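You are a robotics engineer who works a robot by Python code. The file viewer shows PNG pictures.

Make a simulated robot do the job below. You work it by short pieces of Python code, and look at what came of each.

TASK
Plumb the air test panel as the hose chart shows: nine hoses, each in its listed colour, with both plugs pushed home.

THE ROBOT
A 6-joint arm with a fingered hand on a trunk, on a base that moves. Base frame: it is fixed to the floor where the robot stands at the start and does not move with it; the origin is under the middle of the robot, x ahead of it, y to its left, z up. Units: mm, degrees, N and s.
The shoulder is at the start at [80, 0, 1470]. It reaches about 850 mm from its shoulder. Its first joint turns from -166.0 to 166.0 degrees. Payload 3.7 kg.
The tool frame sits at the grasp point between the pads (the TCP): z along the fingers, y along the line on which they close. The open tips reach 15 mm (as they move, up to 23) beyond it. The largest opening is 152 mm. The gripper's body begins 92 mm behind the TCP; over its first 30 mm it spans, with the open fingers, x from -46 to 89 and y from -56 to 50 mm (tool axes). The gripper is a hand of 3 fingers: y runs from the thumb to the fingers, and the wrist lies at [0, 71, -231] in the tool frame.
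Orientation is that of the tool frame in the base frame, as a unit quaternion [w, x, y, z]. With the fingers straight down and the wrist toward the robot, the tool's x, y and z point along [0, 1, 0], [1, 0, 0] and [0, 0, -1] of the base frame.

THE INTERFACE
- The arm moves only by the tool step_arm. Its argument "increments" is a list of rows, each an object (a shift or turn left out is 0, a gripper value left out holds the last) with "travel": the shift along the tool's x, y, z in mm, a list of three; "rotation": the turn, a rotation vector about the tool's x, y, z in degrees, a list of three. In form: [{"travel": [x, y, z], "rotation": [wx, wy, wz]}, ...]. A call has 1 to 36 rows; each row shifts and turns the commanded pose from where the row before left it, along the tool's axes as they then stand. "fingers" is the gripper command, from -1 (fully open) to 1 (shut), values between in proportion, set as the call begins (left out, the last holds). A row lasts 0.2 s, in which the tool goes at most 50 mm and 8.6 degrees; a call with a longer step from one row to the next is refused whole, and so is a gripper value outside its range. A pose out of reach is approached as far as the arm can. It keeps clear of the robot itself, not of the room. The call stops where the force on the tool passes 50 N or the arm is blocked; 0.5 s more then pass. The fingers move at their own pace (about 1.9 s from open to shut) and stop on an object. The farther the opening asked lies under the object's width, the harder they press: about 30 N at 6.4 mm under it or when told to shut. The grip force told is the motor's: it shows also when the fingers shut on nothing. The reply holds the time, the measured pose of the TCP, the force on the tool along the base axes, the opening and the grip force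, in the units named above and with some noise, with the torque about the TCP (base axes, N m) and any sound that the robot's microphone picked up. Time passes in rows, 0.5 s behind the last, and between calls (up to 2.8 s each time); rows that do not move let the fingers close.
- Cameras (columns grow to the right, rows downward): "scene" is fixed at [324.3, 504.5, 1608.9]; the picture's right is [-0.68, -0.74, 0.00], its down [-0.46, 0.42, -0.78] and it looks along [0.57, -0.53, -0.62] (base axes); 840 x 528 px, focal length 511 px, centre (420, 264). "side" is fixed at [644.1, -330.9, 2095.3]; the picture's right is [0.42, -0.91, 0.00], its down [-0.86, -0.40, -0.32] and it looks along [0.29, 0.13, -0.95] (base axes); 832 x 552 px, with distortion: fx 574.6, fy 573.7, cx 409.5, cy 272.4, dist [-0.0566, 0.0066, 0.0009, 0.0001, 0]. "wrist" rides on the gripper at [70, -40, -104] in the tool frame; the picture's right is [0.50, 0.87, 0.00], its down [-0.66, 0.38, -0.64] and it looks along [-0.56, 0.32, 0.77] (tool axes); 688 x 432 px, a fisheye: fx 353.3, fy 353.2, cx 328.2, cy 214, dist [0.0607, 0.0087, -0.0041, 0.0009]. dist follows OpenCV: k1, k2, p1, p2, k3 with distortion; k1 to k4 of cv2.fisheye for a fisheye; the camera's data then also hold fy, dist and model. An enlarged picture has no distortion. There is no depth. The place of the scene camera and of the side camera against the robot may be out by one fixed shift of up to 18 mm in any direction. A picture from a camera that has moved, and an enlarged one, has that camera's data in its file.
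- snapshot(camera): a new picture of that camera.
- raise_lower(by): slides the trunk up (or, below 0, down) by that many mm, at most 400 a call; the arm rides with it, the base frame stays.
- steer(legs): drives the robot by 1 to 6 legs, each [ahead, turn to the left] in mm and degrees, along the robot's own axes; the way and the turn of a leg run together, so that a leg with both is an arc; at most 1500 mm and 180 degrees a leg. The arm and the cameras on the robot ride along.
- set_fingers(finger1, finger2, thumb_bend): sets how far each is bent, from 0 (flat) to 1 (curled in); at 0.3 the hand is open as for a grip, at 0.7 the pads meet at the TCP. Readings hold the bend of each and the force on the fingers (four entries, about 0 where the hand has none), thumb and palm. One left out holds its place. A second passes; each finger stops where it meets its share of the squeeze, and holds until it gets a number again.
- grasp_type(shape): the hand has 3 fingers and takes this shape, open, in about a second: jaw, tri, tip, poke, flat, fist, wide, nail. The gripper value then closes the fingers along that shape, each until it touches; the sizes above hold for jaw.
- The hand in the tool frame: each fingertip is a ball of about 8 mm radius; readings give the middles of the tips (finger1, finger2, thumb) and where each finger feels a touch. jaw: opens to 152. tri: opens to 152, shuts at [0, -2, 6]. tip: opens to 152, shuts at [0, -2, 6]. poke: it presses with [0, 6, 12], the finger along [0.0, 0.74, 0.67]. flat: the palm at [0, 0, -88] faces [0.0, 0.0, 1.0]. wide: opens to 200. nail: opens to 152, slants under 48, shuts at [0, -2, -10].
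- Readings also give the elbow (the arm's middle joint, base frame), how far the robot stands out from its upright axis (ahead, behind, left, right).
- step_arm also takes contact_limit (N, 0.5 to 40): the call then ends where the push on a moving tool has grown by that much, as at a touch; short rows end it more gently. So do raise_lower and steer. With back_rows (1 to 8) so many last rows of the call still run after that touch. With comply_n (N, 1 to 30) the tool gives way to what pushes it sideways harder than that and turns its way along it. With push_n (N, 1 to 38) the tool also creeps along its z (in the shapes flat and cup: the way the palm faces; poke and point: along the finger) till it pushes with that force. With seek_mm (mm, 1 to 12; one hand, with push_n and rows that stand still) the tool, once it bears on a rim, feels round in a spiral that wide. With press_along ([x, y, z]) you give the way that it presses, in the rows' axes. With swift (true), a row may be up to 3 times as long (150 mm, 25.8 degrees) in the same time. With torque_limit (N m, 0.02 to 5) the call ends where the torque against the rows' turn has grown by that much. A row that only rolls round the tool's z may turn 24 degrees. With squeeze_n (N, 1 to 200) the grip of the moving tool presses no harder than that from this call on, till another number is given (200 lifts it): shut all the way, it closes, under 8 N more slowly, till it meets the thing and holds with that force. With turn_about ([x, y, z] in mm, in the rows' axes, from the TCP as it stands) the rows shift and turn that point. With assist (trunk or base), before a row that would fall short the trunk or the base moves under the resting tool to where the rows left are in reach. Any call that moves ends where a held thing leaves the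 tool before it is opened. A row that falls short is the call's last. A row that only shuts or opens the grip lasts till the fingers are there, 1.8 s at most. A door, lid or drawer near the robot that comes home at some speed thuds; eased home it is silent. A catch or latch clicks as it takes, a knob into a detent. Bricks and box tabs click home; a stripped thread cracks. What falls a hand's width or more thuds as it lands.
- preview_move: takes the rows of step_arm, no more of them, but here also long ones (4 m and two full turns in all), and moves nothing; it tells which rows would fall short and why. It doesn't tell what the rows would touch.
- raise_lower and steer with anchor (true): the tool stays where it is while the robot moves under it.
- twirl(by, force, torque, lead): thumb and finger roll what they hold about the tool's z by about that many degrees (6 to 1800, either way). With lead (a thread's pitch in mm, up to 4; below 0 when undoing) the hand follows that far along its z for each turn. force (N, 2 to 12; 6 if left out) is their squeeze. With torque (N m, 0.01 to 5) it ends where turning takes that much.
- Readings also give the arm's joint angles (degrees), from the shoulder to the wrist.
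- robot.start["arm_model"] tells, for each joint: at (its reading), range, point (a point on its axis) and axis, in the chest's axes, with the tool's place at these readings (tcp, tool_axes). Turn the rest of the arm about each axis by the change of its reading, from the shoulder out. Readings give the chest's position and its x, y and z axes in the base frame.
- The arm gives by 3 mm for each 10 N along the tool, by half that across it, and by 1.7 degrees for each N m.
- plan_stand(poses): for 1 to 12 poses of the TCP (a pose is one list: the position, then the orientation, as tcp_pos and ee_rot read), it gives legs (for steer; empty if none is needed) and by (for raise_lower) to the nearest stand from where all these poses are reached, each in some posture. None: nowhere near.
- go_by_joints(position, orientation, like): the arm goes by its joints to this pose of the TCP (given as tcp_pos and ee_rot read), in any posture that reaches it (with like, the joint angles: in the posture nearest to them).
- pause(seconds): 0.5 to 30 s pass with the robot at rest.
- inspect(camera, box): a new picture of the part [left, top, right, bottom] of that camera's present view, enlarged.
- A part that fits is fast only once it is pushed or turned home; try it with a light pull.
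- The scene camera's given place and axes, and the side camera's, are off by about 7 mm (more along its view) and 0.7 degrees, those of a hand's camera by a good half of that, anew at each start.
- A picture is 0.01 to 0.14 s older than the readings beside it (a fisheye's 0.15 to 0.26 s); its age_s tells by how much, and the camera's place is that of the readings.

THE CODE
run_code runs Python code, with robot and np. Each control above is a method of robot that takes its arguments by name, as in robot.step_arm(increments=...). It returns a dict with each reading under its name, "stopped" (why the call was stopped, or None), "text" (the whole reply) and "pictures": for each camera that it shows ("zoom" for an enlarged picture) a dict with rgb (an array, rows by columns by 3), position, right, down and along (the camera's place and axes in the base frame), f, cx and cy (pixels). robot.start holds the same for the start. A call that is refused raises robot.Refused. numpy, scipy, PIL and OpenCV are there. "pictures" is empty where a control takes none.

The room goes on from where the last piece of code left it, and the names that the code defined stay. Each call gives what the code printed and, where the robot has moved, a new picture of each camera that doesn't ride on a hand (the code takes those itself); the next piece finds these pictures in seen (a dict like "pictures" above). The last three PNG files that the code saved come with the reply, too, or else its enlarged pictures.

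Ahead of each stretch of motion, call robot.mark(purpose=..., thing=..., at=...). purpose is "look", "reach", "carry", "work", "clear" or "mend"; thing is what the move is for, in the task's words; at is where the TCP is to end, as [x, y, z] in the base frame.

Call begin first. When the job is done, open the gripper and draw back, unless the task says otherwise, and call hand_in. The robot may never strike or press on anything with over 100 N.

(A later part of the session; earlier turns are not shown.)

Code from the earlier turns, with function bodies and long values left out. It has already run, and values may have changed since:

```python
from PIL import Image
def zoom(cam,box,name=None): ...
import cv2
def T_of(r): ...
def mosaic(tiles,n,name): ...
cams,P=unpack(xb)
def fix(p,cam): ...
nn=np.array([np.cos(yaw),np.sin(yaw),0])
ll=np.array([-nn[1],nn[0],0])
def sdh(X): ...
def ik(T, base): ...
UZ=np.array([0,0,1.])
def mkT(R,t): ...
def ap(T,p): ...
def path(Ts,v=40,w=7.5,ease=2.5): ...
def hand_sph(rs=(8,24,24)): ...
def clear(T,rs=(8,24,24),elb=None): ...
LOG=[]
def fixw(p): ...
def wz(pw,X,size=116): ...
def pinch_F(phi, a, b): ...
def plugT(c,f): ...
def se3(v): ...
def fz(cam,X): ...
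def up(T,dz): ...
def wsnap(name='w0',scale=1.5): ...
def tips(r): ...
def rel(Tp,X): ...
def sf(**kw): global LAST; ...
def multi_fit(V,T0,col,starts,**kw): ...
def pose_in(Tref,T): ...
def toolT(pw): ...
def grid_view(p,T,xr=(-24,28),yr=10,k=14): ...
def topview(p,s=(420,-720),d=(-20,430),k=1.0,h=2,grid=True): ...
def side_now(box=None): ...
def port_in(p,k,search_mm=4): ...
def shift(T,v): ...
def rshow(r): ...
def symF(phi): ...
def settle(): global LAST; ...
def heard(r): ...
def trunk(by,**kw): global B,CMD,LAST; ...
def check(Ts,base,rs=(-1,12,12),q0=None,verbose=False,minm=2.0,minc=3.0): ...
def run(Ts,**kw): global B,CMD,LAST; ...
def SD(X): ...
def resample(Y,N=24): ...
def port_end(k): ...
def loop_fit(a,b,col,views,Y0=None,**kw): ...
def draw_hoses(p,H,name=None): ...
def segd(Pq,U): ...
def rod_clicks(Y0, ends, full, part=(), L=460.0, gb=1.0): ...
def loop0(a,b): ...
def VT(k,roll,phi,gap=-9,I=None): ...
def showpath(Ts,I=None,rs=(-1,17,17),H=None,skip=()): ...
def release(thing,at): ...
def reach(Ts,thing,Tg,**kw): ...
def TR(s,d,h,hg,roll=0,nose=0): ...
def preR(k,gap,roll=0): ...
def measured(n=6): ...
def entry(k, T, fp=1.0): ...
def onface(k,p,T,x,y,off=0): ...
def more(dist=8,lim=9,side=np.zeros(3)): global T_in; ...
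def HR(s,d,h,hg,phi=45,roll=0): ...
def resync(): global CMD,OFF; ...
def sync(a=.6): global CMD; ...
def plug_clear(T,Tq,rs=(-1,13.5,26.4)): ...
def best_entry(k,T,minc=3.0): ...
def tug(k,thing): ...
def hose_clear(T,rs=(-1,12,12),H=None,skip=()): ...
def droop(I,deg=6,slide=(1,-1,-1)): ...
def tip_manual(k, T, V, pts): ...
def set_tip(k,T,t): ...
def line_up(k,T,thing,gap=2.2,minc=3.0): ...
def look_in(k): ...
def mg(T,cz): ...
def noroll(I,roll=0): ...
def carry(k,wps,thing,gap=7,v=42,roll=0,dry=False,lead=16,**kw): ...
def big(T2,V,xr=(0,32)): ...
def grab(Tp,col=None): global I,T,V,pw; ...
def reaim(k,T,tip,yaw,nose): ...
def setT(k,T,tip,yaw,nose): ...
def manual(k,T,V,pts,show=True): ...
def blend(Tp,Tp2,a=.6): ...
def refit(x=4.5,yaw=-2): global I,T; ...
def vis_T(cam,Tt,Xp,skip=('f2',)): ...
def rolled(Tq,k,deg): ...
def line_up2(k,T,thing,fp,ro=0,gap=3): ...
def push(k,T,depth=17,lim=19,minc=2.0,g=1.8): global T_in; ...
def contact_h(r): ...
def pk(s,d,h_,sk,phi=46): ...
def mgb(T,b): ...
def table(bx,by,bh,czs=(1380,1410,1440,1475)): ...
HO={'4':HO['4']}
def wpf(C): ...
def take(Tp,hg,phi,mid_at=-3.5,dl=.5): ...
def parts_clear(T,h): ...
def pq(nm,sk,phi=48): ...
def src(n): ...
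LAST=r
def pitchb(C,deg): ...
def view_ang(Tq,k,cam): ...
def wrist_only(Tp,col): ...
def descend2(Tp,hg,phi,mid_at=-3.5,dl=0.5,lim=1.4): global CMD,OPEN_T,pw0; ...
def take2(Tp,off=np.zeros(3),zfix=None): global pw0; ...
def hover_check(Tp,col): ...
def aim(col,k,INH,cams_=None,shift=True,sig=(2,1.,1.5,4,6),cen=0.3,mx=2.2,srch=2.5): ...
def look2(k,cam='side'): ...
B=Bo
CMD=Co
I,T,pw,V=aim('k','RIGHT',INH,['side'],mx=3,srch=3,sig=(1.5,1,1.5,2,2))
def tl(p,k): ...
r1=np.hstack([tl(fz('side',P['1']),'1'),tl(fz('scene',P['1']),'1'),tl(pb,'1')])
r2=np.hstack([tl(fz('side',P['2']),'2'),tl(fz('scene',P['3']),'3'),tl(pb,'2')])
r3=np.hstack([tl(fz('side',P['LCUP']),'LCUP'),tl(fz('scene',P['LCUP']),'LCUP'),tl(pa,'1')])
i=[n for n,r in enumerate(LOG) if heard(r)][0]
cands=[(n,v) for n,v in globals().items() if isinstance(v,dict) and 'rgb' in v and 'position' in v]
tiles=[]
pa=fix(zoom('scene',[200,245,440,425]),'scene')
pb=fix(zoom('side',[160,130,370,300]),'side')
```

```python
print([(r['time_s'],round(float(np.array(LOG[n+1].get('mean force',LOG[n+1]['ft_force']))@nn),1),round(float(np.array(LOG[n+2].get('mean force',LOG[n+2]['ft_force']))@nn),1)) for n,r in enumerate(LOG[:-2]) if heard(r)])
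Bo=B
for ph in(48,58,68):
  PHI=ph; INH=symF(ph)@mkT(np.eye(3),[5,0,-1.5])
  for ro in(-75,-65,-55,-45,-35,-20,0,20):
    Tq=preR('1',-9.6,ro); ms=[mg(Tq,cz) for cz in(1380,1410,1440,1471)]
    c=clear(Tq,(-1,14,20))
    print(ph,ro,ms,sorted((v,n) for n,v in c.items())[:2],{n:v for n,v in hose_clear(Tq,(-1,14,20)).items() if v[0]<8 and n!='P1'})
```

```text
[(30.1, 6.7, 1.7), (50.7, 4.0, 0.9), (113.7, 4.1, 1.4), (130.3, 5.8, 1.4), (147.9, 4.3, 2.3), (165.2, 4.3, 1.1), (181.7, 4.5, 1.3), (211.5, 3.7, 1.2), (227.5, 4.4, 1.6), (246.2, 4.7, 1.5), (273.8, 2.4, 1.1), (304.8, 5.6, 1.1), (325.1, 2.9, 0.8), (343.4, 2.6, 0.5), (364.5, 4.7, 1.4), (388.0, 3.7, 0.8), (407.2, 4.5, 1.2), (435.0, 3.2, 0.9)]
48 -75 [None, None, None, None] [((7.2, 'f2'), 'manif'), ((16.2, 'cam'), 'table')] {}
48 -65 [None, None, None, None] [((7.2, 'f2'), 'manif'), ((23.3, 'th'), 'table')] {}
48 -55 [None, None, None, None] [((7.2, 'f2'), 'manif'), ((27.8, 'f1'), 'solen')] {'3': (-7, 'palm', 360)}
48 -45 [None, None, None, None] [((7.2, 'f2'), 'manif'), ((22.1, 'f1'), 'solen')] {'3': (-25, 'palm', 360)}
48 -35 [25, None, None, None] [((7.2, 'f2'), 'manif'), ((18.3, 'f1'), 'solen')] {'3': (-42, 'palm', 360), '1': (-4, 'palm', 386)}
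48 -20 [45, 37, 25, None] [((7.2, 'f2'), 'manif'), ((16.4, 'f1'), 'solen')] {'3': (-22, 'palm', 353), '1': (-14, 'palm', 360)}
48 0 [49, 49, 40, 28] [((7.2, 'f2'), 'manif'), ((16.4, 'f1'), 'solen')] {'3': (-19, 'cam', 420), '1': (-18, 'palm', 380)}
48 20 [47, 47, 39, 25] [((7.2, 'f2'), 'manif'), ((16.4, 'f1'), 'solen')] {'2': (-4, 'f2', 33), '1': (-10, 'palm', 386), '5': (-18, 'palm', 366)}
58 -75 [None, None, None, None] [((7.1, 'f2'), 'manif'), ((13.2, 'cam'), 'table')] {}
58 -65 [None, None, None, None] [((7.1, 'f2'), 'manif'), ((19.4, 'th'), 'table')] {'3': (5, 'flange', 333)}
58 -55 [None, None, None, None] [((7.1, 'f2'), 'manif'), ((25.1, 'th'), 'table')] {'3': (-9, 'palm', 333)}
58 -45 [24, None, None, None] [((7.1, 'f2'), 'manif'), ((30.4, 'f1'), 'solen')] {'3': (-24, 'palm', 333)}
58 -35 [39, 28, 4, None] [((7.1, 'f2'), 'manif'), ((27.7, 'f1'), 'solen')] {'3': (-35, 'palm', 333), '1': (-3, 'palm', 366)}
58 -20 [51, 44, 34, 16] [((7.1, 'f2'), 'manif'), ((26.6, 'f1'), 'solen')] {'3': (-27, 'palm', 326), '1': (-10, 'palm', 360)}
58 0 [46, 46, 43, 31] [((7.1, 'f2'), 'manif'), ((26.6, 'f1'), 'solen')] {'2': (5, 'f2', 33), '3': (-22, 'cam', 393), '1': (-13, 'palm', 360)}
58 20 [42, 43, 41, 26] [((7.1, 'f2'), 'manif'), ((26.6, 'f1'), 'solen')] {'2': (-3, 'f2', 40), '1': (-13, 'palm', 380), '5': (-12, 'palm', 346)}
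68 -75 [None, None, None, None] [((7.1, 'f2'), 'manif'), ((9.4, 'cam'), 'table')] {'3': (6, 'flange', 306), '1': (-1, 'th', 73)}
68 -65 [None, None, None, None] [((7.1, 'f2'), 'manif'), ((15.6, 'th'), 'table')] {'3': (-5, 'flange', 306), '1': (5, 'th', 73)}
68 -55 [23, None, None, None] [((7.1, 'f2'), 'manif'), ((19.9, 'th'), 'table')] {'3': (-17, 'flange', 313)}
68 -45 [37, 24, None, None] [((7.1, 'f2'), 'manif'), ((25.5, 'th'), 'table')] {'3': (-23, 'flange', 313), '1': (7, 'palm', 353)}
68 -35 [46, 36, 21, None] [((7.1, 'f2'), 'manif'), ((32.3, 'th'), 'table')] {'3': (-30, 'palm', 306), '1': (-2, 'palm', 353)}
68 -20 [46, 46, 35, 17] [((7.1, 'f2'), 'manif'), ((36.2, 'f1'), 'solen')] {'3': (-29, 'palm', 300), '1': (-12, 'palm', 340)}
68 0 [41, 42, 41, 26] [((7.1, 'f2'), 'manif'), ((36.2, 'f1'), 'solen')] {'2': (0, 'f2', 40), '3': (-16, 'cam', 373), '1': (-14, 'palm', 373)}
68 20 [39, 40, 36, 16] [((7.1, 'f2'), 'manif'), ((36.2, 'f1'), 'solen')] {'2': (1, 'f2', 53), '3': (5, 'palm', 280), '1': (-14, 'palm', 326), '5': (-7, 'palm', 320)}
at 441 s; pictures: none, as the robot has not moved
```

```python
print([(r['time_s'],r['bend'],r['shape']) for r in LOG[:6]])
Image.fromarray(topview(side_now(),s=(760,100),d=(-60,430),k=1.4)).save('s0.png')
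T1,inf,sc=multi_fit([fz('side',P['1']),fz('scene',P['1'])],plugT(P['1']-13.4*nn,nn),'k',[(r_,0,0,0,0,0) for r_ in(0,20,40)],sig=(20,5,5,2,2,2))
print(pose_in(plugT(P['1'],nn),T1),inf['n'],inf['med'])
for ph in(50,55):
  PHI=ph; INH=symF(ph)@mkT(np.eye(3),[5,0,-1.5])
  for ro in(-55,-48,-42):
    Tq=preR('1',-9.6,ro); Tpre=shift(Tq,ll*120-nn*95+UZ*30)
    for cz in(1300,1330,1360):
        b=(B[0],B[1],B[2],cz); r_=ik(Tq,b)
        print(ph,ro,cz,mg(Tq,cz),mg(Tpre,cz),r_[0][0].round(0) if r_ else None,sdh(r_[0][2]).round(0) if r_ else None,clear(Tq,(-1,14,20),r_[0][2])['table'] if r_ else None)
```

```text
[(3.9, [1.0, 0.57, 0.58], 'fingers'), (13.9, [1.0, 0.67, 0.58], 'fingers'), (18.7, [1.0, 0.67, 0.58], 'fingers'), (20.0, [1.0, 0.69, 0.58], 'fingers'), (21.0, [1.0, 0.69, 0.68], 'fingers'), (22.4, [1.0, 0.69, 0.68], 'fingers')]
pos [-12.86   0.16  -1.27] yaw -0.7 pitch(nose down) -4.9 roll -20.0 [85, 96] [0.14, 0.21]
50 -55 1300 13 None [-43.  57.  26. -28. -78.  79.] [169. 362. 297.] (29.3, 'th')
50 -55 1330 None None None None None
50 -55 1360 None None None None None
50 -48 1300 31 19 [-42.  51.  43. -22. -83.  75.] [150. 372. 262.] (34.7, 'th')
50 -48 1330 21 None [-42.  52.  33. -23. -76.  78.] [153. 368. 300.] (34.7, 'th')
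50 -48 1360 None None None None None
50 -42 1300 30 25 [-40.  47.  53. -17. -85.  73.] [137. 377. 245.] (39.6, 'th')
50 -42 1330 33 27 [-40.  47.  46. -18. -78.  75.] [137. 376. 276.] (39.6, 'th')
50 -42 1360 23 15 [-40.  49.  35. -18. -70.  78.] [141. 372. 315.] (39.6, 'th')
55 -55 1300 29 11 [-44.  49.  42. -29. -81.  73.] [153. 382. 254.] (26.7, 'th')
55 -55 1330 17 None [-44.  52.  30. -30. -73.  78.] [159. 375. 297.] (26.7, 'th')
55 -55 1360 None None None None None
55 -48 1300 32 26 [-42.  45.  52. -24. -83.  71.] [138. 388. 236.] (31.7, 'th')
55 -48 1330 32 23 [-42.  46.  45. -24. -76.  74.] [140. 386. 268.] (31.7, 'th')
55 -48 1360 21 None [-42.  48.  33. -25. -68.  78.] [145. 379. 310.] (31.7, 'th')
55 -42 1300 31 25 [-41.  43.  59. -19. -83.  70.] [127. 391. 224.] (36.3, 'th')
55 -42 1330 37 31 [-41.  42.  53. -19. -77.  72.] [126. 392. 253.] (36.3, 'th')
55 -42 1360 32 27 [-41.  43.  45. -20. -70.  75.] [129. 389. 287.] (36.3, 'th')
at 441 s; pictures: s0.png
```

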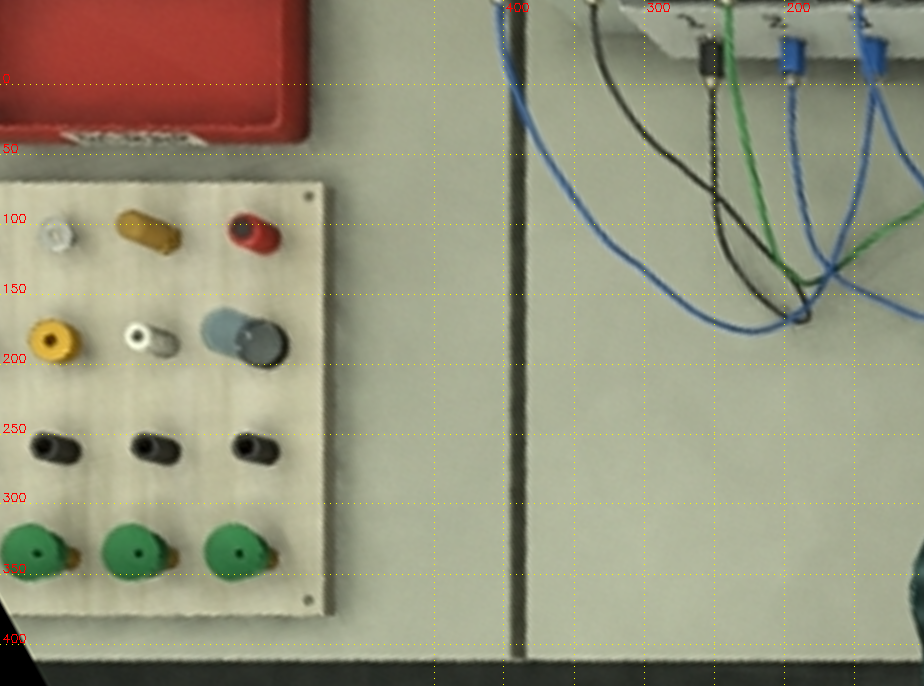

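```python
PHI=54; RO=-44; DZ=130
GS=pinch_F(PHI,np.array([0.3,-11.8,4.9]),np.array([-10.3,6.0,4.9])); IG=GS@mkT(np.eye(3),[5,1.3,-6])
Tpl=plugT(T1[:3,3],nn)@se3(np.array([RO,0,0,0,0,0.])); Tg=Tpl@np.linalg.inv(IG); u=Tpl[:3,2]; print((u@np.array([ll,nn,UZ]).T).round(2))
Tpre=shift(Tg,ll*112-nn*85+UZ*30); Th=shift(Tg,u*13-nn*2)
wp=[CMD,HR(0,262,240,-12,60,-36),HR(225,205,244,0,57,-43),up(Tpre,DZ)]
Ts=path(wp); showpath(Ts); check(Ts,B,(-1,17,17))
Bo=B; B=(Bo[0],Bo[1],Bo[2],Bo[3]-DZ)
print('descent'); showpath([up(Tpre,a) for a in(100,75,50,25,0)])
Ts2=path([Tpre,shift(Tg,u*45-nn*22+ll*8-UZ*8),Th],v=14); showpath(Ts2+[Tg]); check(Ts2+[Tg],B,(-1,17,17))
S,N=hand_sph((-1,17,17)); print(max(float((SD(ap(t,S[:,:3]))[:,0]+S[:,3]).max()) for t in Ts2+[Tpre]))
print([vis_T('side',t,P['1']-12*nn,skip=()) for t in(Th,Tg)],[vis_T('side',t,P['1']-2*nn,skip=()) for t in(Th,Tg)])
B=Bo
```

```text
[ 0.69 -0.    0.72]
[-178.  266.  232.] -37 m 6 ((183.9, 'f2'), 'chart') {}
[-157.  267.  233.] -33 m 4 ((200.3, 'th'), 'table') {}
[-121.  269.  235.] -25 m 2 ((200.2, 'th'), 'table') {}
[-82. 269. 237.] -18 m 2 ((200.4, 'th'), 'table') {}
[-43. 267. 239.] -13 m 4 ((200.8, 'th'), 'table') {}
[ -3. 262. 240.] -9 m 7 ((201.1, 'th'), 'table') {}
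[ 36. 256. 241.] -6 m 12 ((201.3, 'th'), 'table') {}
[ 74. 248. 242.] -3 m 10 ((201.5, 'th'), 'table') {}
[113. 239. 243.] -1 m 8 ((201.7, 'th'), 'table') {}
[151. 229. 243.] 0 m 8 ((201.8, 'th'), 'table') {}
[189. 217. 244.] 2 m 9 ((201.9, 'th'), 'table') {}
[226. 205. 244.] 2 m 11 ((196.1, 'f2'), 'upper') {}
[261. 185. 243.] 2 m 14 ((176.7, 'f2'), 'upper') {}
[290. 159. 242.] 2 m 18 ((150.1, 'f2'), 'upper') {}
[316. 129. 240.] 1 m 25 ((120.3, 'f2'), 'upper') {}
[330. 110. 239.] 0 m 31 ((101.7, 'f2'), 'upper') {}
[335. 104. 238.] 0 m 34 ((95.5, 'f2'), 'upper') {}
OK rows 17 margin (2.5, 3, [-18.0, -18.0, 140.0, -13.0, -92.0, 66.0]) jump 16.5 {}
descent
[335. 104. 208.] 0 m 15 ((95.5, 'f2'), 'upper') {}
[335. 104. 183.] 0 m 19 ((95.5, 'f2'), 'upper') {}
[335. 104. 158.] 0 m 23 ((96.2, 'f2'), 'upper') {}
[335. 104. 133.] 0 m 28 ((92.1, 'th'), 'table') {}
[335. 104. 108.] 0 m 34 ((67.1, 'th'), 'table') {}
[333. 102. 108.] 0 m 34 ((67.1, 'th'), 'table') {}
[328.  97. 108.] 0 m 33 ((67.0, 'th'), 'table') {}
[318.  88. 108.] 0 m 33 ((66.8, 'th'), 'table') {'3': (12, 'f2', 346)}
[309.  79. 107.] 0 m 33 ((66.3, 'th'), 'table') {'3': (4, 'f2', 346)}
[299.  71. 107.] 0 m 33 ((65.7, 'th'), 'table') {'3': (0, 'f2', 353)}
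[290.  62. 106.] 0 m 34 ((56.5, 'f2'), 'manif') {'3': (-3, 'f2', 353)}
[280.  54. 105.] 0 m 34 ((46.4, 'f2'), 'manif') {'3': (-7, 'f2', 353)}
[270.  46. 104.] 0 m 34 ((38.0, 'f2'), 'manif') {'3': (-9, 'f2', 353)}
[259.  39. 102.] 0 m 35 ((30.4, 'f2'), 'manif') {'3': (-11, 'palm', 346), '1': (12, 'f2', 373)}
[249.  32.  98.] 0 m 35 ((23.4, 'f2'), 'manif') {'3': (-7, 'palm', 353), '1': (10, 'f2', 373)}
[240.  26.  92.] 0 m 37 ((17.2, 'f2'), 'manif') {'3': (-18, 'palm', 353), '1': (9, 'f2', 373), 'P1': (12, 'f2')}
[234.  22.  89.] 0 m 37 ((13.6, 'f2'), 'manif') {'3': (-24, 'palm', 353), '1': (9, 'f2', 366), 'P1': (7, 'f2')}
[232.  21.  88.] 0 m 38 ((12.5, 'f2'), 'manif') {'3': (-25, 'palm', 353), '1': (9, 'f2', 366), 'P1': (6, 'f2')}
[223.  19.  78.] 0 m 39 ((10.5, 'f2'), 'manif') {'3': (-27, 'palm', 346), '1': (7, 'th', 0), 'P1': (-1, 'f2')}
OK rows 14 margin (28.1, 0, [-56.0, 51.0, 40.0, -24.0, -81.0, 88.0]) jump 1.5 {'manif': (10.5, 'f2', 13)}
482.53308453563534
[(1.5, 'f2'), (-7.4, 'f2')] [(7.4, 'f2'), (1.9, 'f2')]
at 441 s; pictures: none, as the robot has not moved
```

```python
Tpre=shift(Tg,ll*112-nn*85+UZ*16); DZ=138
wp=[CMD,HR(0,245,238,-10,60,-35),HR(225,200,240,0,57,-43),up(Tpre,DZ)]
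Ts=path(wp); assert check(Ts,B,(-1,17,17)); print(min(min(v[0] for v in hose_clear(t).values()) for t in Ts))
Bo=B; B=(Bo[0],Bo[1],Bo[2],Bo[3]-DZ)
Ts2=path([Tpre,shift(Tg,ll*42-nn*24+UZ*17),Th],v=14); showpath(Ts2); assert check(Ts2+[Tg],B,(-1,17,17)); B=Bo
robot.mark(purpose='mend',thing='black plug standing 2 mm out of valve 1',at=[float(a) for a in Tg[:3,3]])
r=sf(finger1=1.0,finger2=0.672,thumb_bend=0.58); print(r['bend'],r['fingertips'],r['finger forces'])
r=run(Ts); rshow(r); print(r['bend'],r['fingertips']); r=trunk(-DZ); rshow(r); print(B); resync()
```

```text
OK rows 17 margin (3.8, 3, [-14.0, -17.0, 139.0, -9.0, -91.0, 62.0]) jump 16.8 {}
59
[333. 102.  94.] 0 m 35 ((53.2, 'th'), 'table') {}
[327.  96.  95.] 0 m 35 ((53.4, 'th'), 'table') {}
[317.  86.  95.] 0 m 35 ((53.7, 'th'), 'table') {}
[307.  77.  95.] 0 m 34 ((53.9, 'th'), 'table') {'3': (13, 'f2', 346)}
[296.  68.  95.] 0 m 34 ((54.0, 'th'), 'table') {'3': (8, 'f2', 346)}
[286.  59.  95.] 0 m 34 ((52.2, 'f2'), 'manif') {'3': (4, 'f2', 346)}
[275.  50.  95.] 0 m 34 ((42.0, 'f2'), 'manif') {'3': (-1, 'f2', 346)}
[264.  42.  95.] 0 m 34 ((33.5, 'f2'), 'manif') {'3': (-9, 'palm', 346)}
[252.  34.  94.] 0 m 35 ((25.5, 'f2'), 'manif') {'3': (-10, 'palm', 380), '1': (14, 'f2', 373)}
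[241.  27.  90.] 0 m 35 ((18.1, 'f2'), 'manif') {'3': (-16, 'palm', 353), '1': (11, 'f2', 373), 'P1': (10, 'f2')}
[234.  22.  88.] 0 m 36 ((13.9, 'f2'), 'manif') {'3': (-23, 'palm', 353), '1': (10, 'f2', 366), 'P1': (6, 'f2')}
[232.  21.  88.] 0 m 36 ((12.5, 'f2'), 'manif') {'3': (-25, 'palm', 353), '1': (9, 'f2', 366), 'P1': (6, 'f2')}
OK rows 13 margin (26.2, 0, [-56.0, 51.0, 38.0, -24.0, -80.0, 88.0]) jump 1.7 {'manif': (10.5, 'f2', 12)}
[0.65, 0.62, 0.57] [[15.9, 9.3, 5.7], [-19.5, 10.6, 8.5], [0.0, -36.5, 8.7]] [0.0, 0.0, 0.1, 0.1, 0.0, 0.1]
stop:  | F(n,l,z) [ 0.01  0.1  -0.5 ] | grip 0.0 0.1 | tips [[-11.8, 6.6, 6.3], [-0.2, -24.4, 0.6]] | []
[1.0, 0.67, 0.58] [[-18.7, -11.0, -46.6], [-11.8, 6.6, 6.3], [-0.2, -24.4, 0.6]]
stop:  | F(n,l,z) [-0.28 -0.57 -0.1 ] | grip 0.0 0.1 | tips [[-11.8, 6.6, 6.3], [-0.2, -24.4, 0.6]] | []
(415.3, -118.4, np.float64(5.675816252942677), 1332.9)
offset [ 1.5 -0.2  1. ] [-0.1  0.1 -0.3]
at 449 s; pictures: scene, side
```

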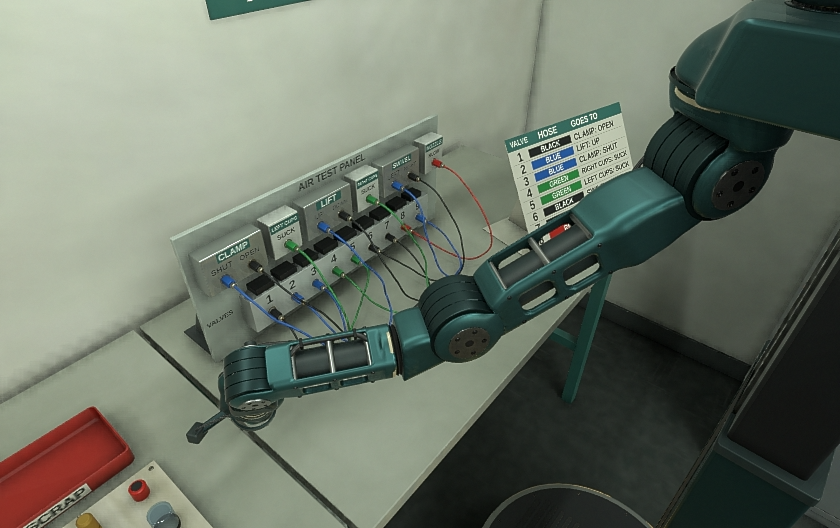

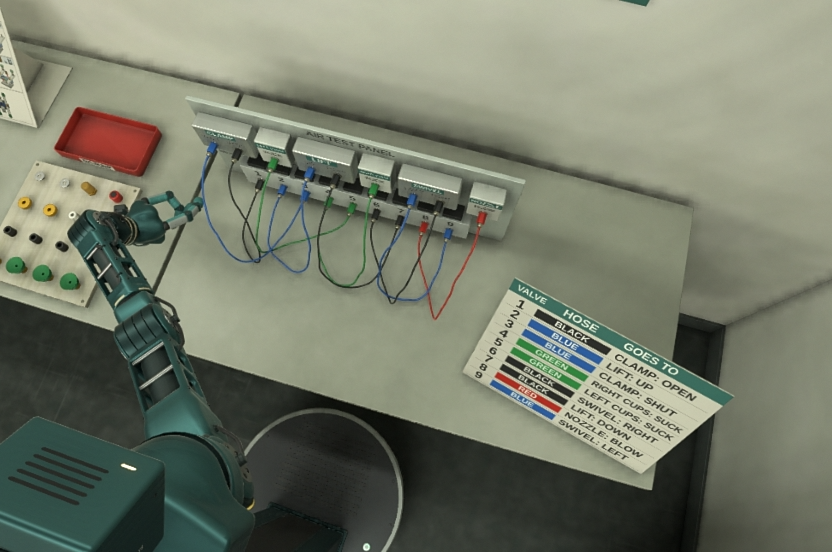

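```python
Ts2=path([CMD,shift(Tg,ll*42-nn*24+UZ*17),Th],v=10,ease=1.5); assert check(Ts2,B,(-1,17,17))
r=run(Ts2[:8]); rshow(r)
r=run(Ts2[8:]+Ts2[-1:],contact_limit=4); rshow(r); settle(); resync()
def hov1():
    global pw
    pw=wsnap('w0'); Tt=toolT(pw); p=fixw(wz(pw,P['1']-10*nn,150)); ps1=fz('side',P['1'])
    Tk=plugT(P['1']-12.9*nn,nn)
    Image.fromarray(np.hstack([grid_view(p,Tk,xr=(-30,26),yr=22,k=10),grid_view(ps1,Tk,xr=(-30,26),yr=22,k=10)])).save('m1.png')
    tp=np.array(LAST['fingertips'][1:])
    for nm_,TT in(('read',T_of(LAST)),('cam',Tt),('cmd',CMD)): print(nm_,rel(Tpl,ap(TT,tp)).round(1).tolist())
    try: c,c0,sc=port_in(p,'1',4); print('port off',(c-c0)/sc)
    except Exception as e: print('no port')
    return p,ps1
p,ps1=hov1()
```

```text
OK rows 15 margin (27.0, 0, [-56.0, 51.0, 39.0, -24.0, -80.0, 88.0]) jump 1.2 {'manif': (12.5, 'f2', 14)}
stop:  | F(n,l,z) [-0.38  0.15 -0.7 ] | grip 0.0 0.0 | tips [[-11.8, 6.6, 6.3], [-0.2, -24.4, 0.6]] | []
stop:  | F(n,l,z) [-0.79  0.11 -0.1 ] | grip 0.1 0.1 | tips [[-11.8, 6.6, 6.3], [-0.2, -24.4, 0.6]] | []
offset [ 1.9 -1.2 -0.7] [-0.1  0.1 -0.3]
read [[-4.6, -13.3, 16.1], [-12.6, 19.3, 14.7]]
cam [[-6.5, -12.5, 17.7], [-14.5, 20.1, 16.3]]
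cmd [[-6.4, -12.9, 17.4], [-14.5, 19.6, 16.0]]
port off [-3.95  0.89]
at 454 s; pictures: scene, side, w0.png, m1.png
```

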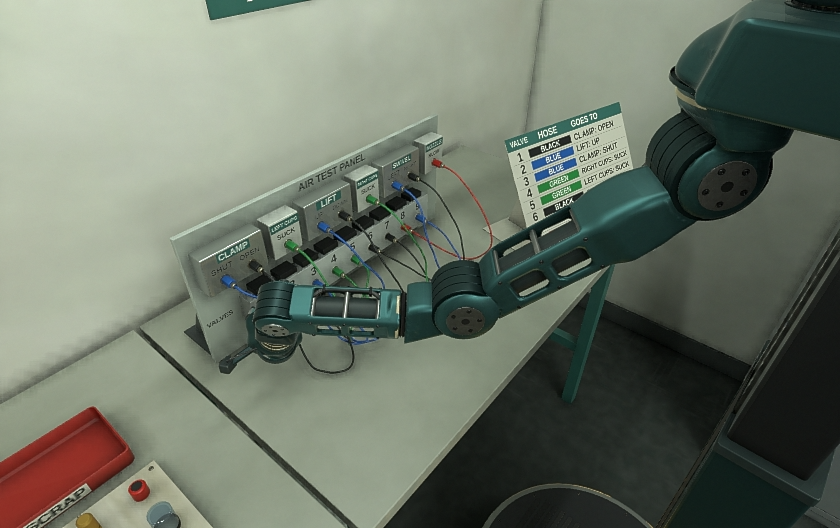

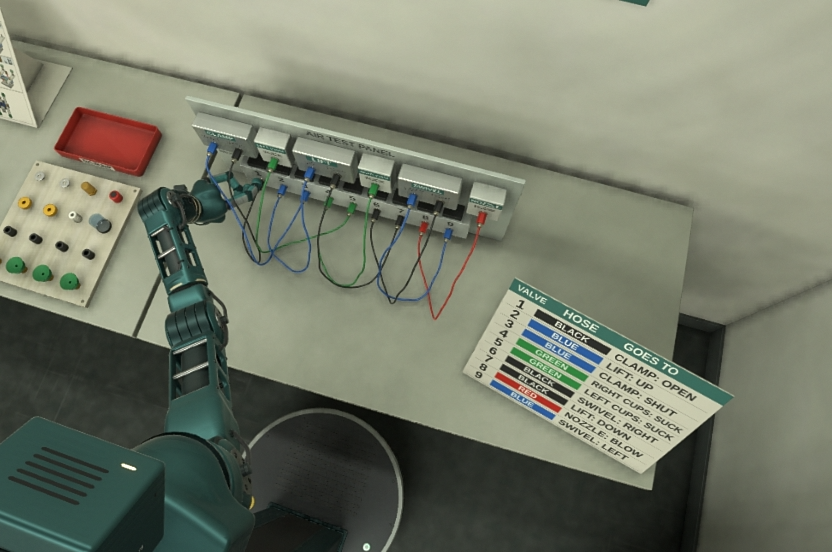

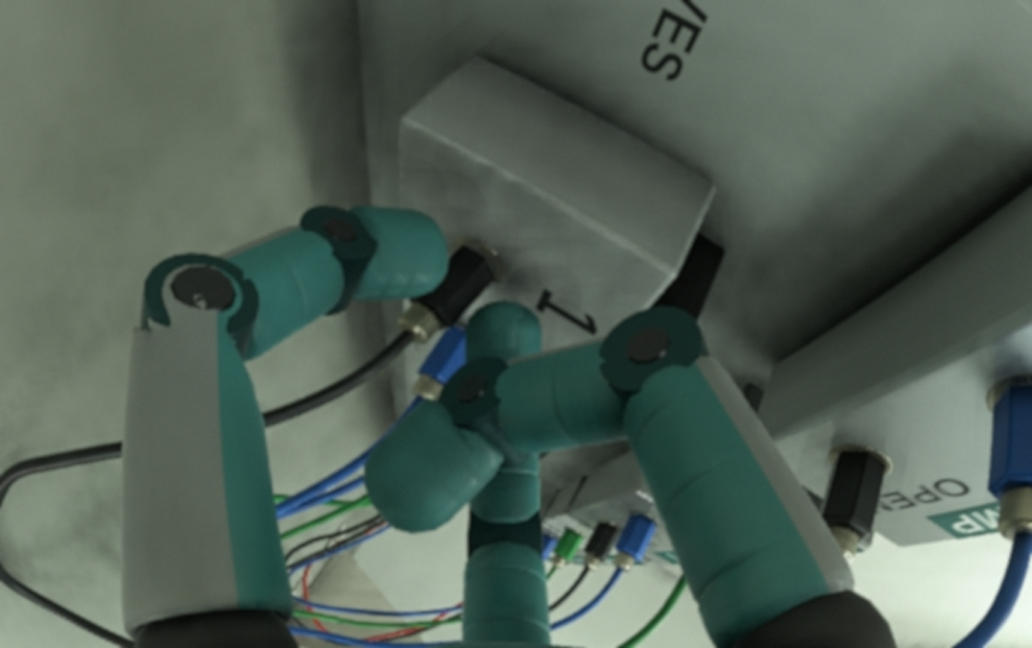

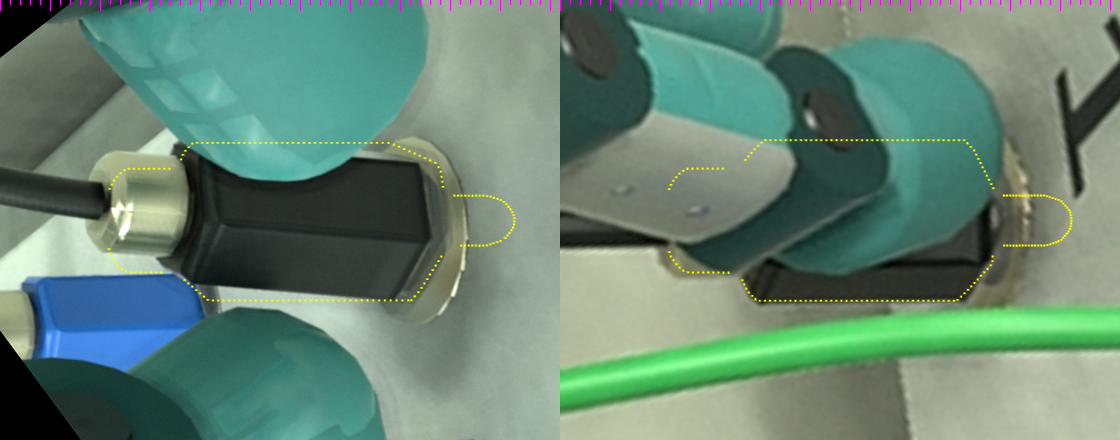

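```python
Tg2=shift(Tg,-nn*0.5+u*0.5)
r=run(path([CMD,Tg2],v=3,ease=0)+[Tg2],contact_limit=3); rshow(r); print(rel(Tpl,tips(r))[1:].round(1).tolist())
if not r['stopped']:
    r=sf(finger2=0.78,thumb_bend=0.68); rshow(r); print(r['bend'],rel(Tpl,tips(r))[1:].round(1).tolist())
settle(); rshow(LAST); look2('1')
```

```text
STOPPED stopped in row 6: the force on the tool changed by as much as was asked; the commanded pose now lies on the row's line, as far along as the tool got
stop: stopped in row 6: the force on the tool changed by as much a | F(n,l,z) [-0.38  0.86  0.2 ] | grip 0.0 0.1 | tips [[-14.7, 9.2, 8.0], [-0.2, -24.4, 0.6]] | []
[[-2.8, -16.9, 4.8], [-11.5, 19.4, 5.3]]
stop:  | F(n,l,z) [-0.75 -1.01  0.6 ] | grip 1.2 0.0 | tips [[-11.3, 7.2, 5.1], [-0.2, -24.4, 0.6]] | ['mean force: [-0.03, -0.42, 0.6]', 'touch: [-, [-12.0, 0.3, 8.6], -]']
at 457 s; pictures: scene, side, m1.png
```

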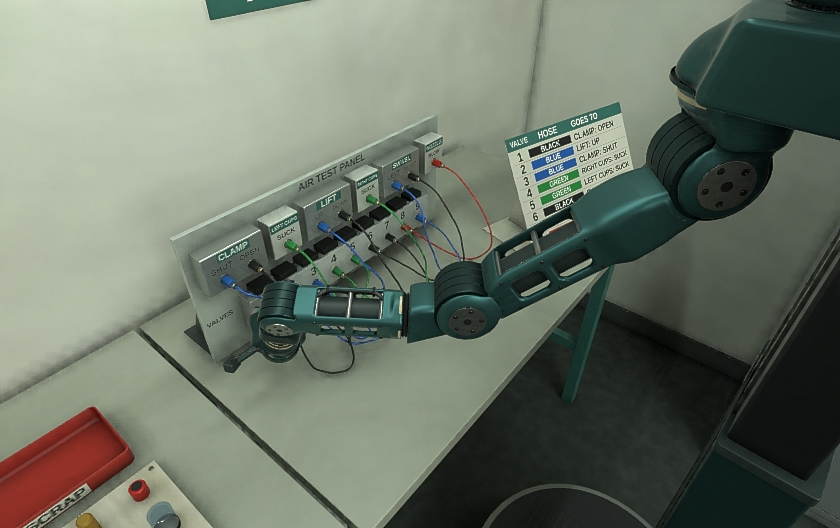

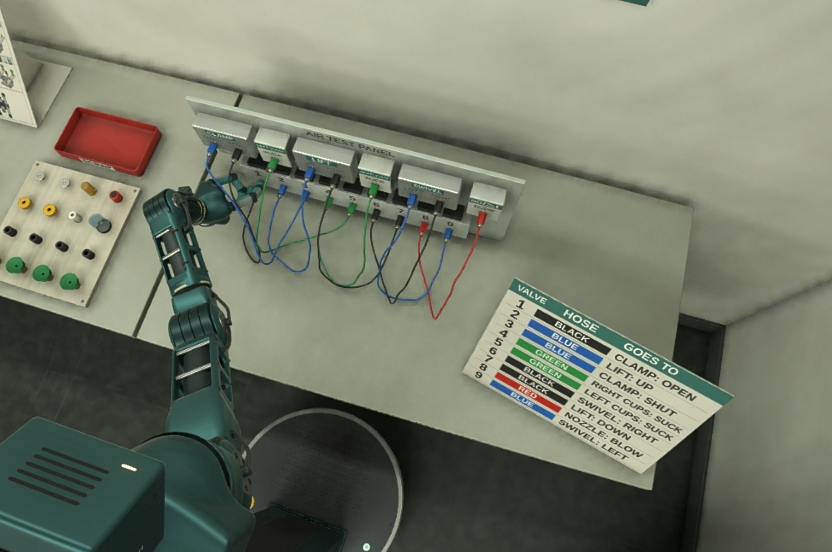

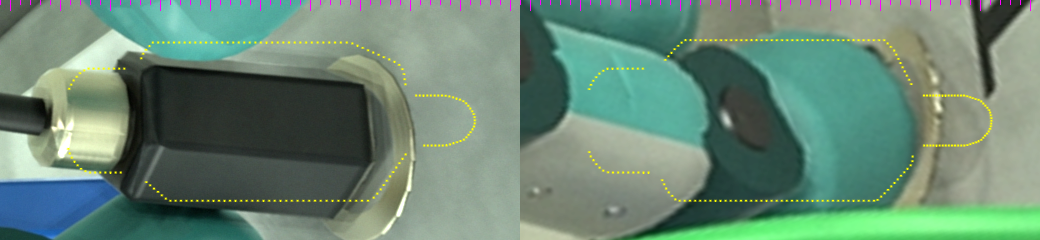

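```python
r=sf(finger2=0.78,thumb_bend=0.68); rshow(r); print(r['bend'],rel(Tpl,tips(r))[1:].round(1).tolist(),heard(r))
settle(); rshow(LAST); look2('1'); resync()
```

```text
stop:  | F(n,l,z) [-2.34 -2.29  0.3 ] | grip 0.0 0.1 | tips [[-9.8, 6.2, 4.1], [-0.1, 4.9, -6.0]] | ['mean force: [-0.78, -0.1, 0.92]']
[1.0, 0.69, 0.77] [[-4.7, -13.5, 9.2], [-8.2, -7.3, 21.4]] []
stop:  | F(n,l,z) [-1.47 -3.23  1.4 ] | grip 0.0 0.0 | tips [[-9.8, 6.2, 4.1], [-0.4, 4.3, -6.7]] | ['mean force: [-0.28, -2.84, 0.75]']
offset [-0.3 -1.4  1.2] [-0.   0.  -0.2]
at 459 s; pictures: scene, side, m1.png
```

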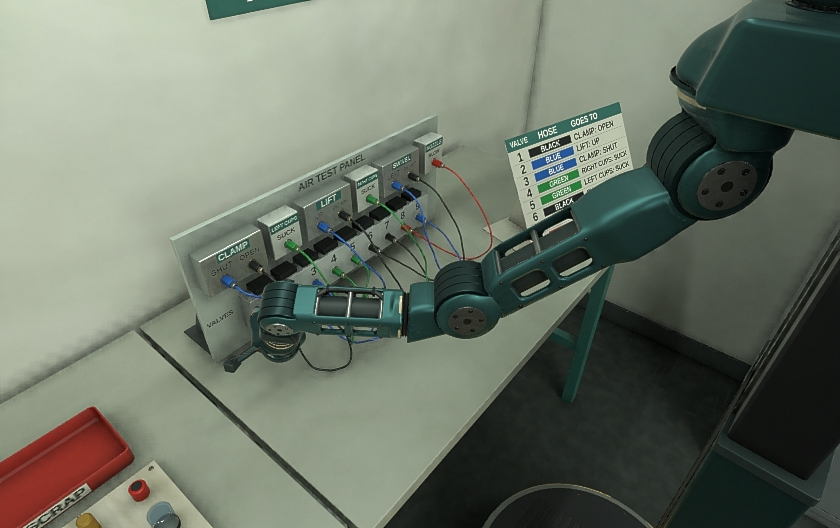

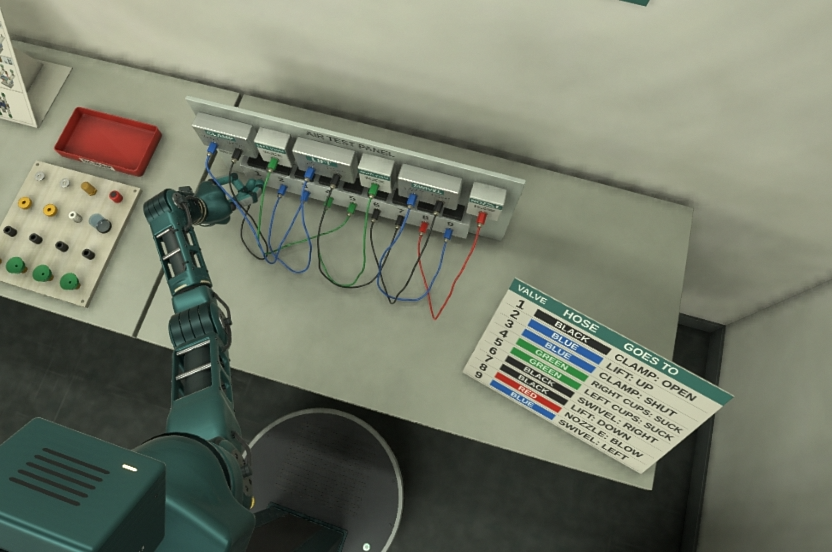

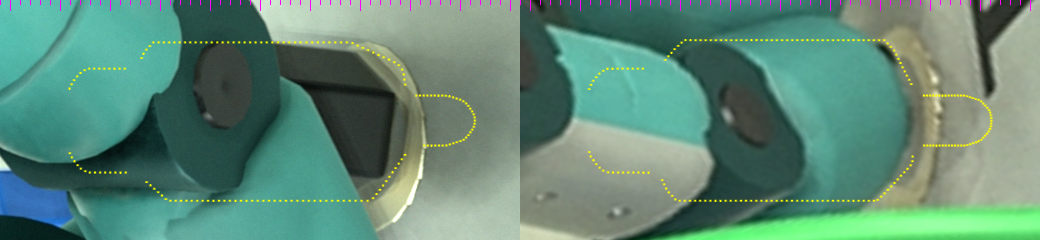

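```python
print(LAST['text']); pw=wsnap('w0'); Image.fromarray(zoom('side',[200,145,310,235])['rgb']).save('s0.png')
```

```text
time_s: 458.8
tcp_pos: [1028.2, 227.8, 935.9]
ee_rot: [0.412, 0.724, 0.433, 0.344]
ft_force: [-1.0, -3.4, 1.4]
mean force: [-0.28, -2.84, 0.75]
moment: [-0.05, -0.03, -0.02]
finger_gap: 32.0
finger_force: 0.1
shape: fingers
bend: [1.0, 0.69, 0.73]
finger forces: [0.0, 0.0, 0.0, 0.0, 0.0, 0.0]
fingertips: [[-18.7, -11.0, -46.6], [-9.8, 6.2, 4.1], [-0.4, 4.3, -6.7]]
joint angles: [-41.4, 45.1, 0.0, 47.9, -20.8, -77.6, 73.6]
elbow: [677.7, 85.0, 1118.9]
trunk travel left (down, up): [-694.0, 146.0]
robot x, y, heading: [413.7, -117.1, 5.9]
stands out: [659.0, 268.0, 431.0, 304.0]
chest position: [416.0, -120.5, 1333.3]
chest axes: [[0.9951, 0.0986, 0.0002], [-0.0986, 0.9951, 0.0005], [-0.0002, -0.0005, 1.0]]
at 459 s; pictures: w0.png, s0.png
```

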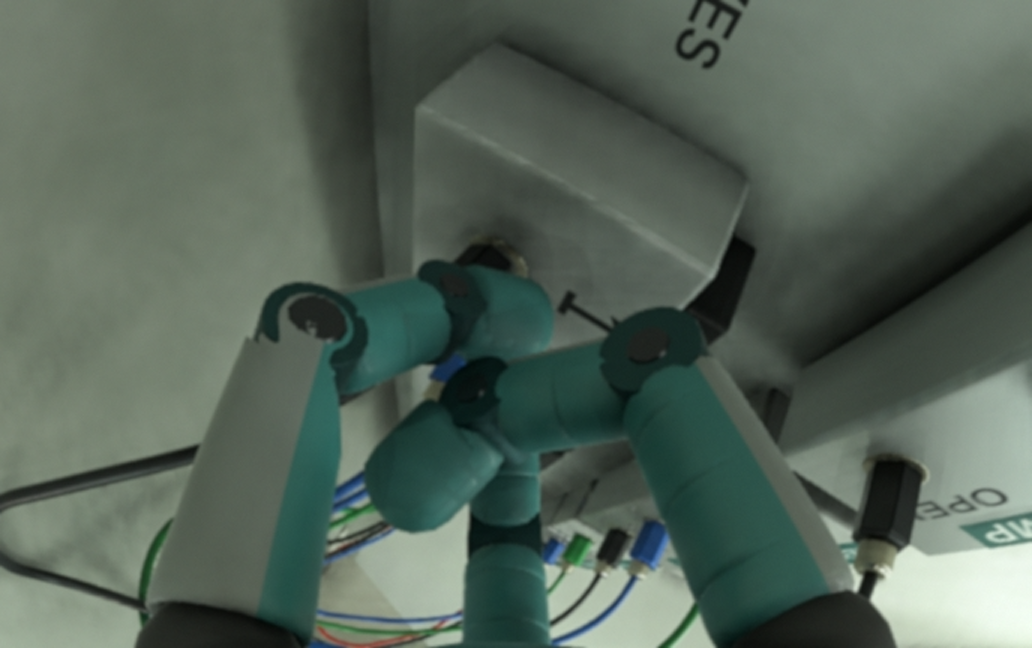

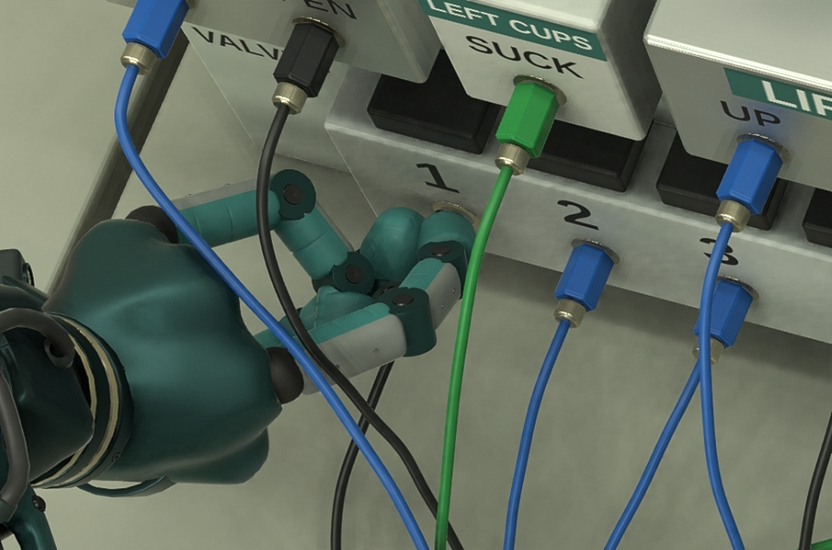

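```python
lat=Tpl[:3,1]; Cs=CMD.copy(); Td=shift(Cs,-u*4.3-lat*3+nn*2.3)
robot.mark(purpose='mend',thing='take the black plug in valve 1 deeper',at=[float(a) for a in Td[:3,3]])
r=run([shift(Cs,(u*9-lat*2)*a) for a in(.35,.75,1)]); rshow(r)
r=sf(finger2=0.672,thumb_bend=0.56); rshow(r); print(r['bend'])
settle(); print(LAST['bend']); p,ps1=hov1()
```

```text
stop:  | F(n,l,z) [ 0.62  0.82 -0.4 ] | grip 0.1 0.1 | tips [[-9.8, 6.2, 4.1], [0.8, 4.0, -7.2]] | []
stop:  | F(n,l,z) [-0.28 -0.57  0.5 ] | grip 0.1 0.1 | tips [[-11.3, 6.9, 6.2], [0.5, -25.8, 1.7]] | ['mean force: [-0.25, -0.09, -0.32]']
[1.0, 0.67, 0.58]
[1.0, 0.67, 0.57]
read [[-2.1, -15.6, 15.6], [-11.0, 19.0, 12.2]]
cam [[-3.6, -15.2, 19.6], [-12.6, 19.4, 16.1]]
cmd [[-3.2, -15.2, 16.3], [-12.2, 19.4, 12.8]]
port off [-1.5   0.24]
at 461 s; pictures: scene, side, w0.png, m1.png
```

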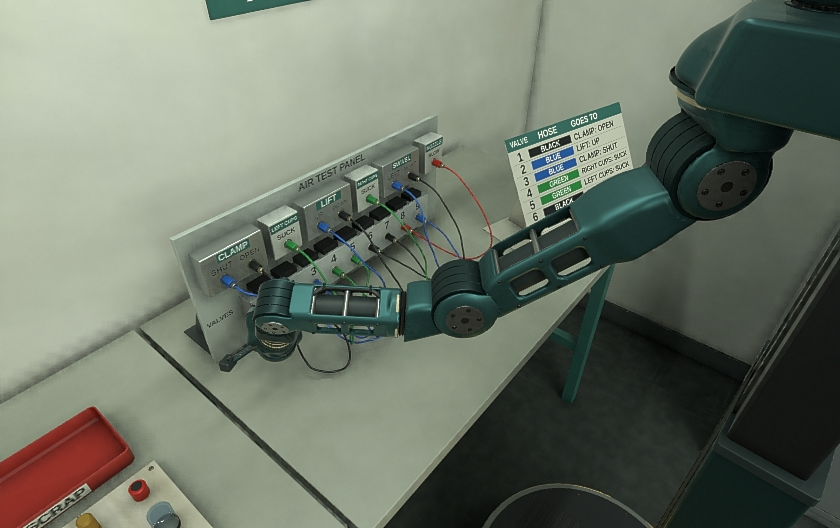

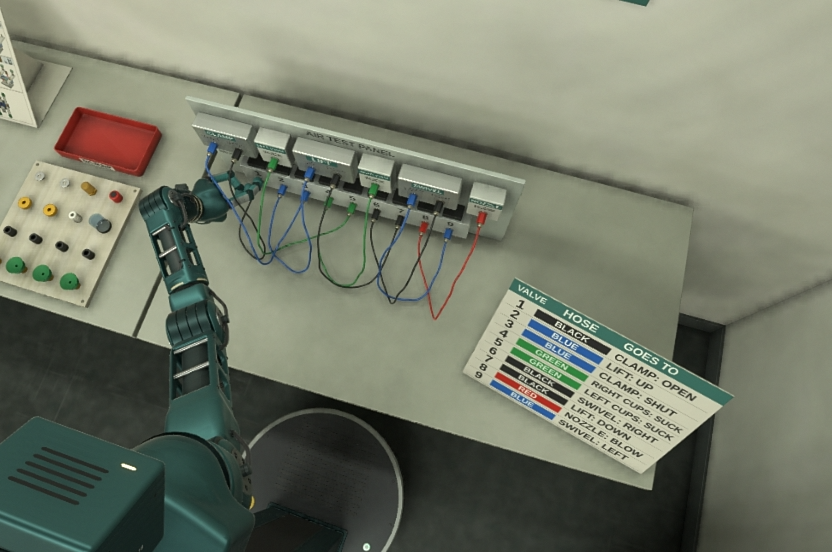

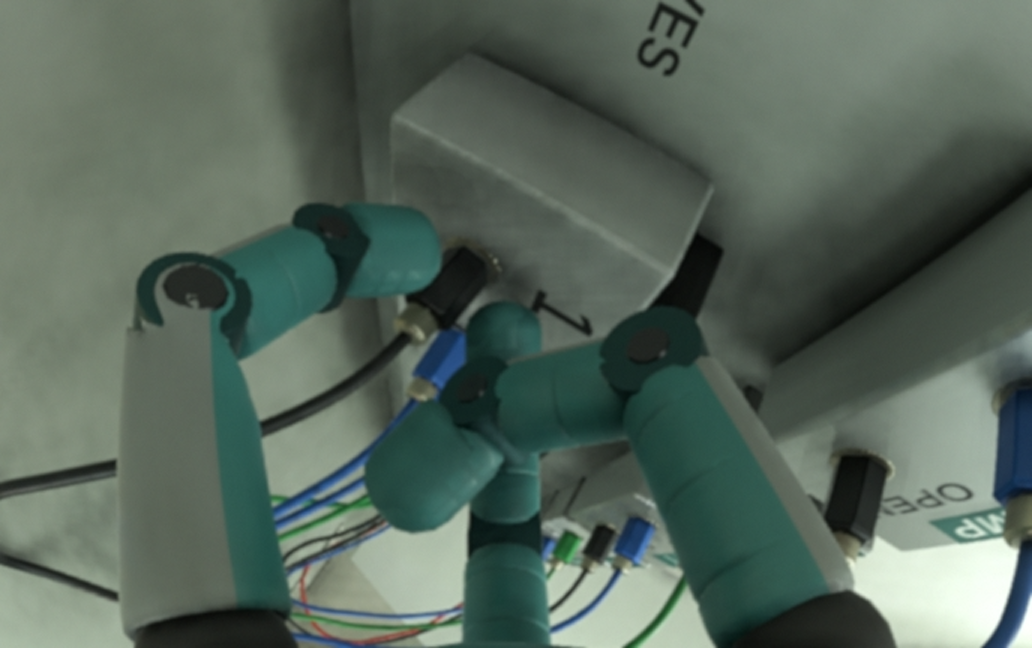

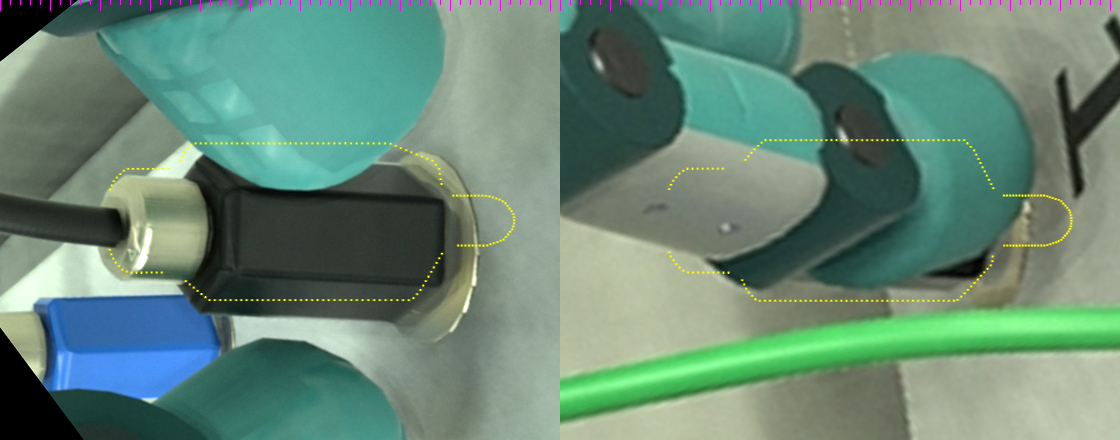

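```python
Td=shift(CMD,-u*14.5-nn*0.6+lat*0.2); assert check([Td],B,(-1,17,17))
r=run(path([CMD,Td],v=3.5,ease=0)+[Td],contact_limit=4); rshow(r); print(rel(Tpl,tips(r))[1:].round(1).tolist()); settle(); rshow(LAST); p,ps1=hov1()
```

```text
OK rows 1 margin (37.2, 0, [-41.0, 44.0, 49.0, -21.0, -78.0, 73.0]) jump 0 {'manif': (10.1, 'f2', 0)}
stop:  | F(n,l,z) [-0.58 -0.52  0.3 ] | grip 0.4 0.0 | tips [[-11.3, 6.9, 6.2], [-0.5, -27.0, 0.9]] | ['touch: [-, [-7.0, 1.7, 5.6], -]']
[[-0.7, -16.1, 1.7], [-9.7, 18.6, -1.6]]
stop:  | F(n,l,z) [ 0.43 -0.57  0.9 ] | grip 0.6 0.0 | tips [[-12.0, 6.8, 7.0], [-0.5, -27.0, 0.9]] | ['mean force: [0.11, -0.43, 0.69]', 'touch: [-, [-7.0, 2.4, 6.3], -]']
read [[-0.5, -16.4, 0.9], [-9.7, 18.5, -1.4]]
cam [[-3.5, -16.5, 2.3], [-12.8, 18.4, -0.1]]
cmd [[-3.6, -15.3, 0.8], [-12.8, 19.6, -1.7]]
port off [-2.3   0.65]
at 463 s; pictures: scene, side, w0.png, m1.png
```

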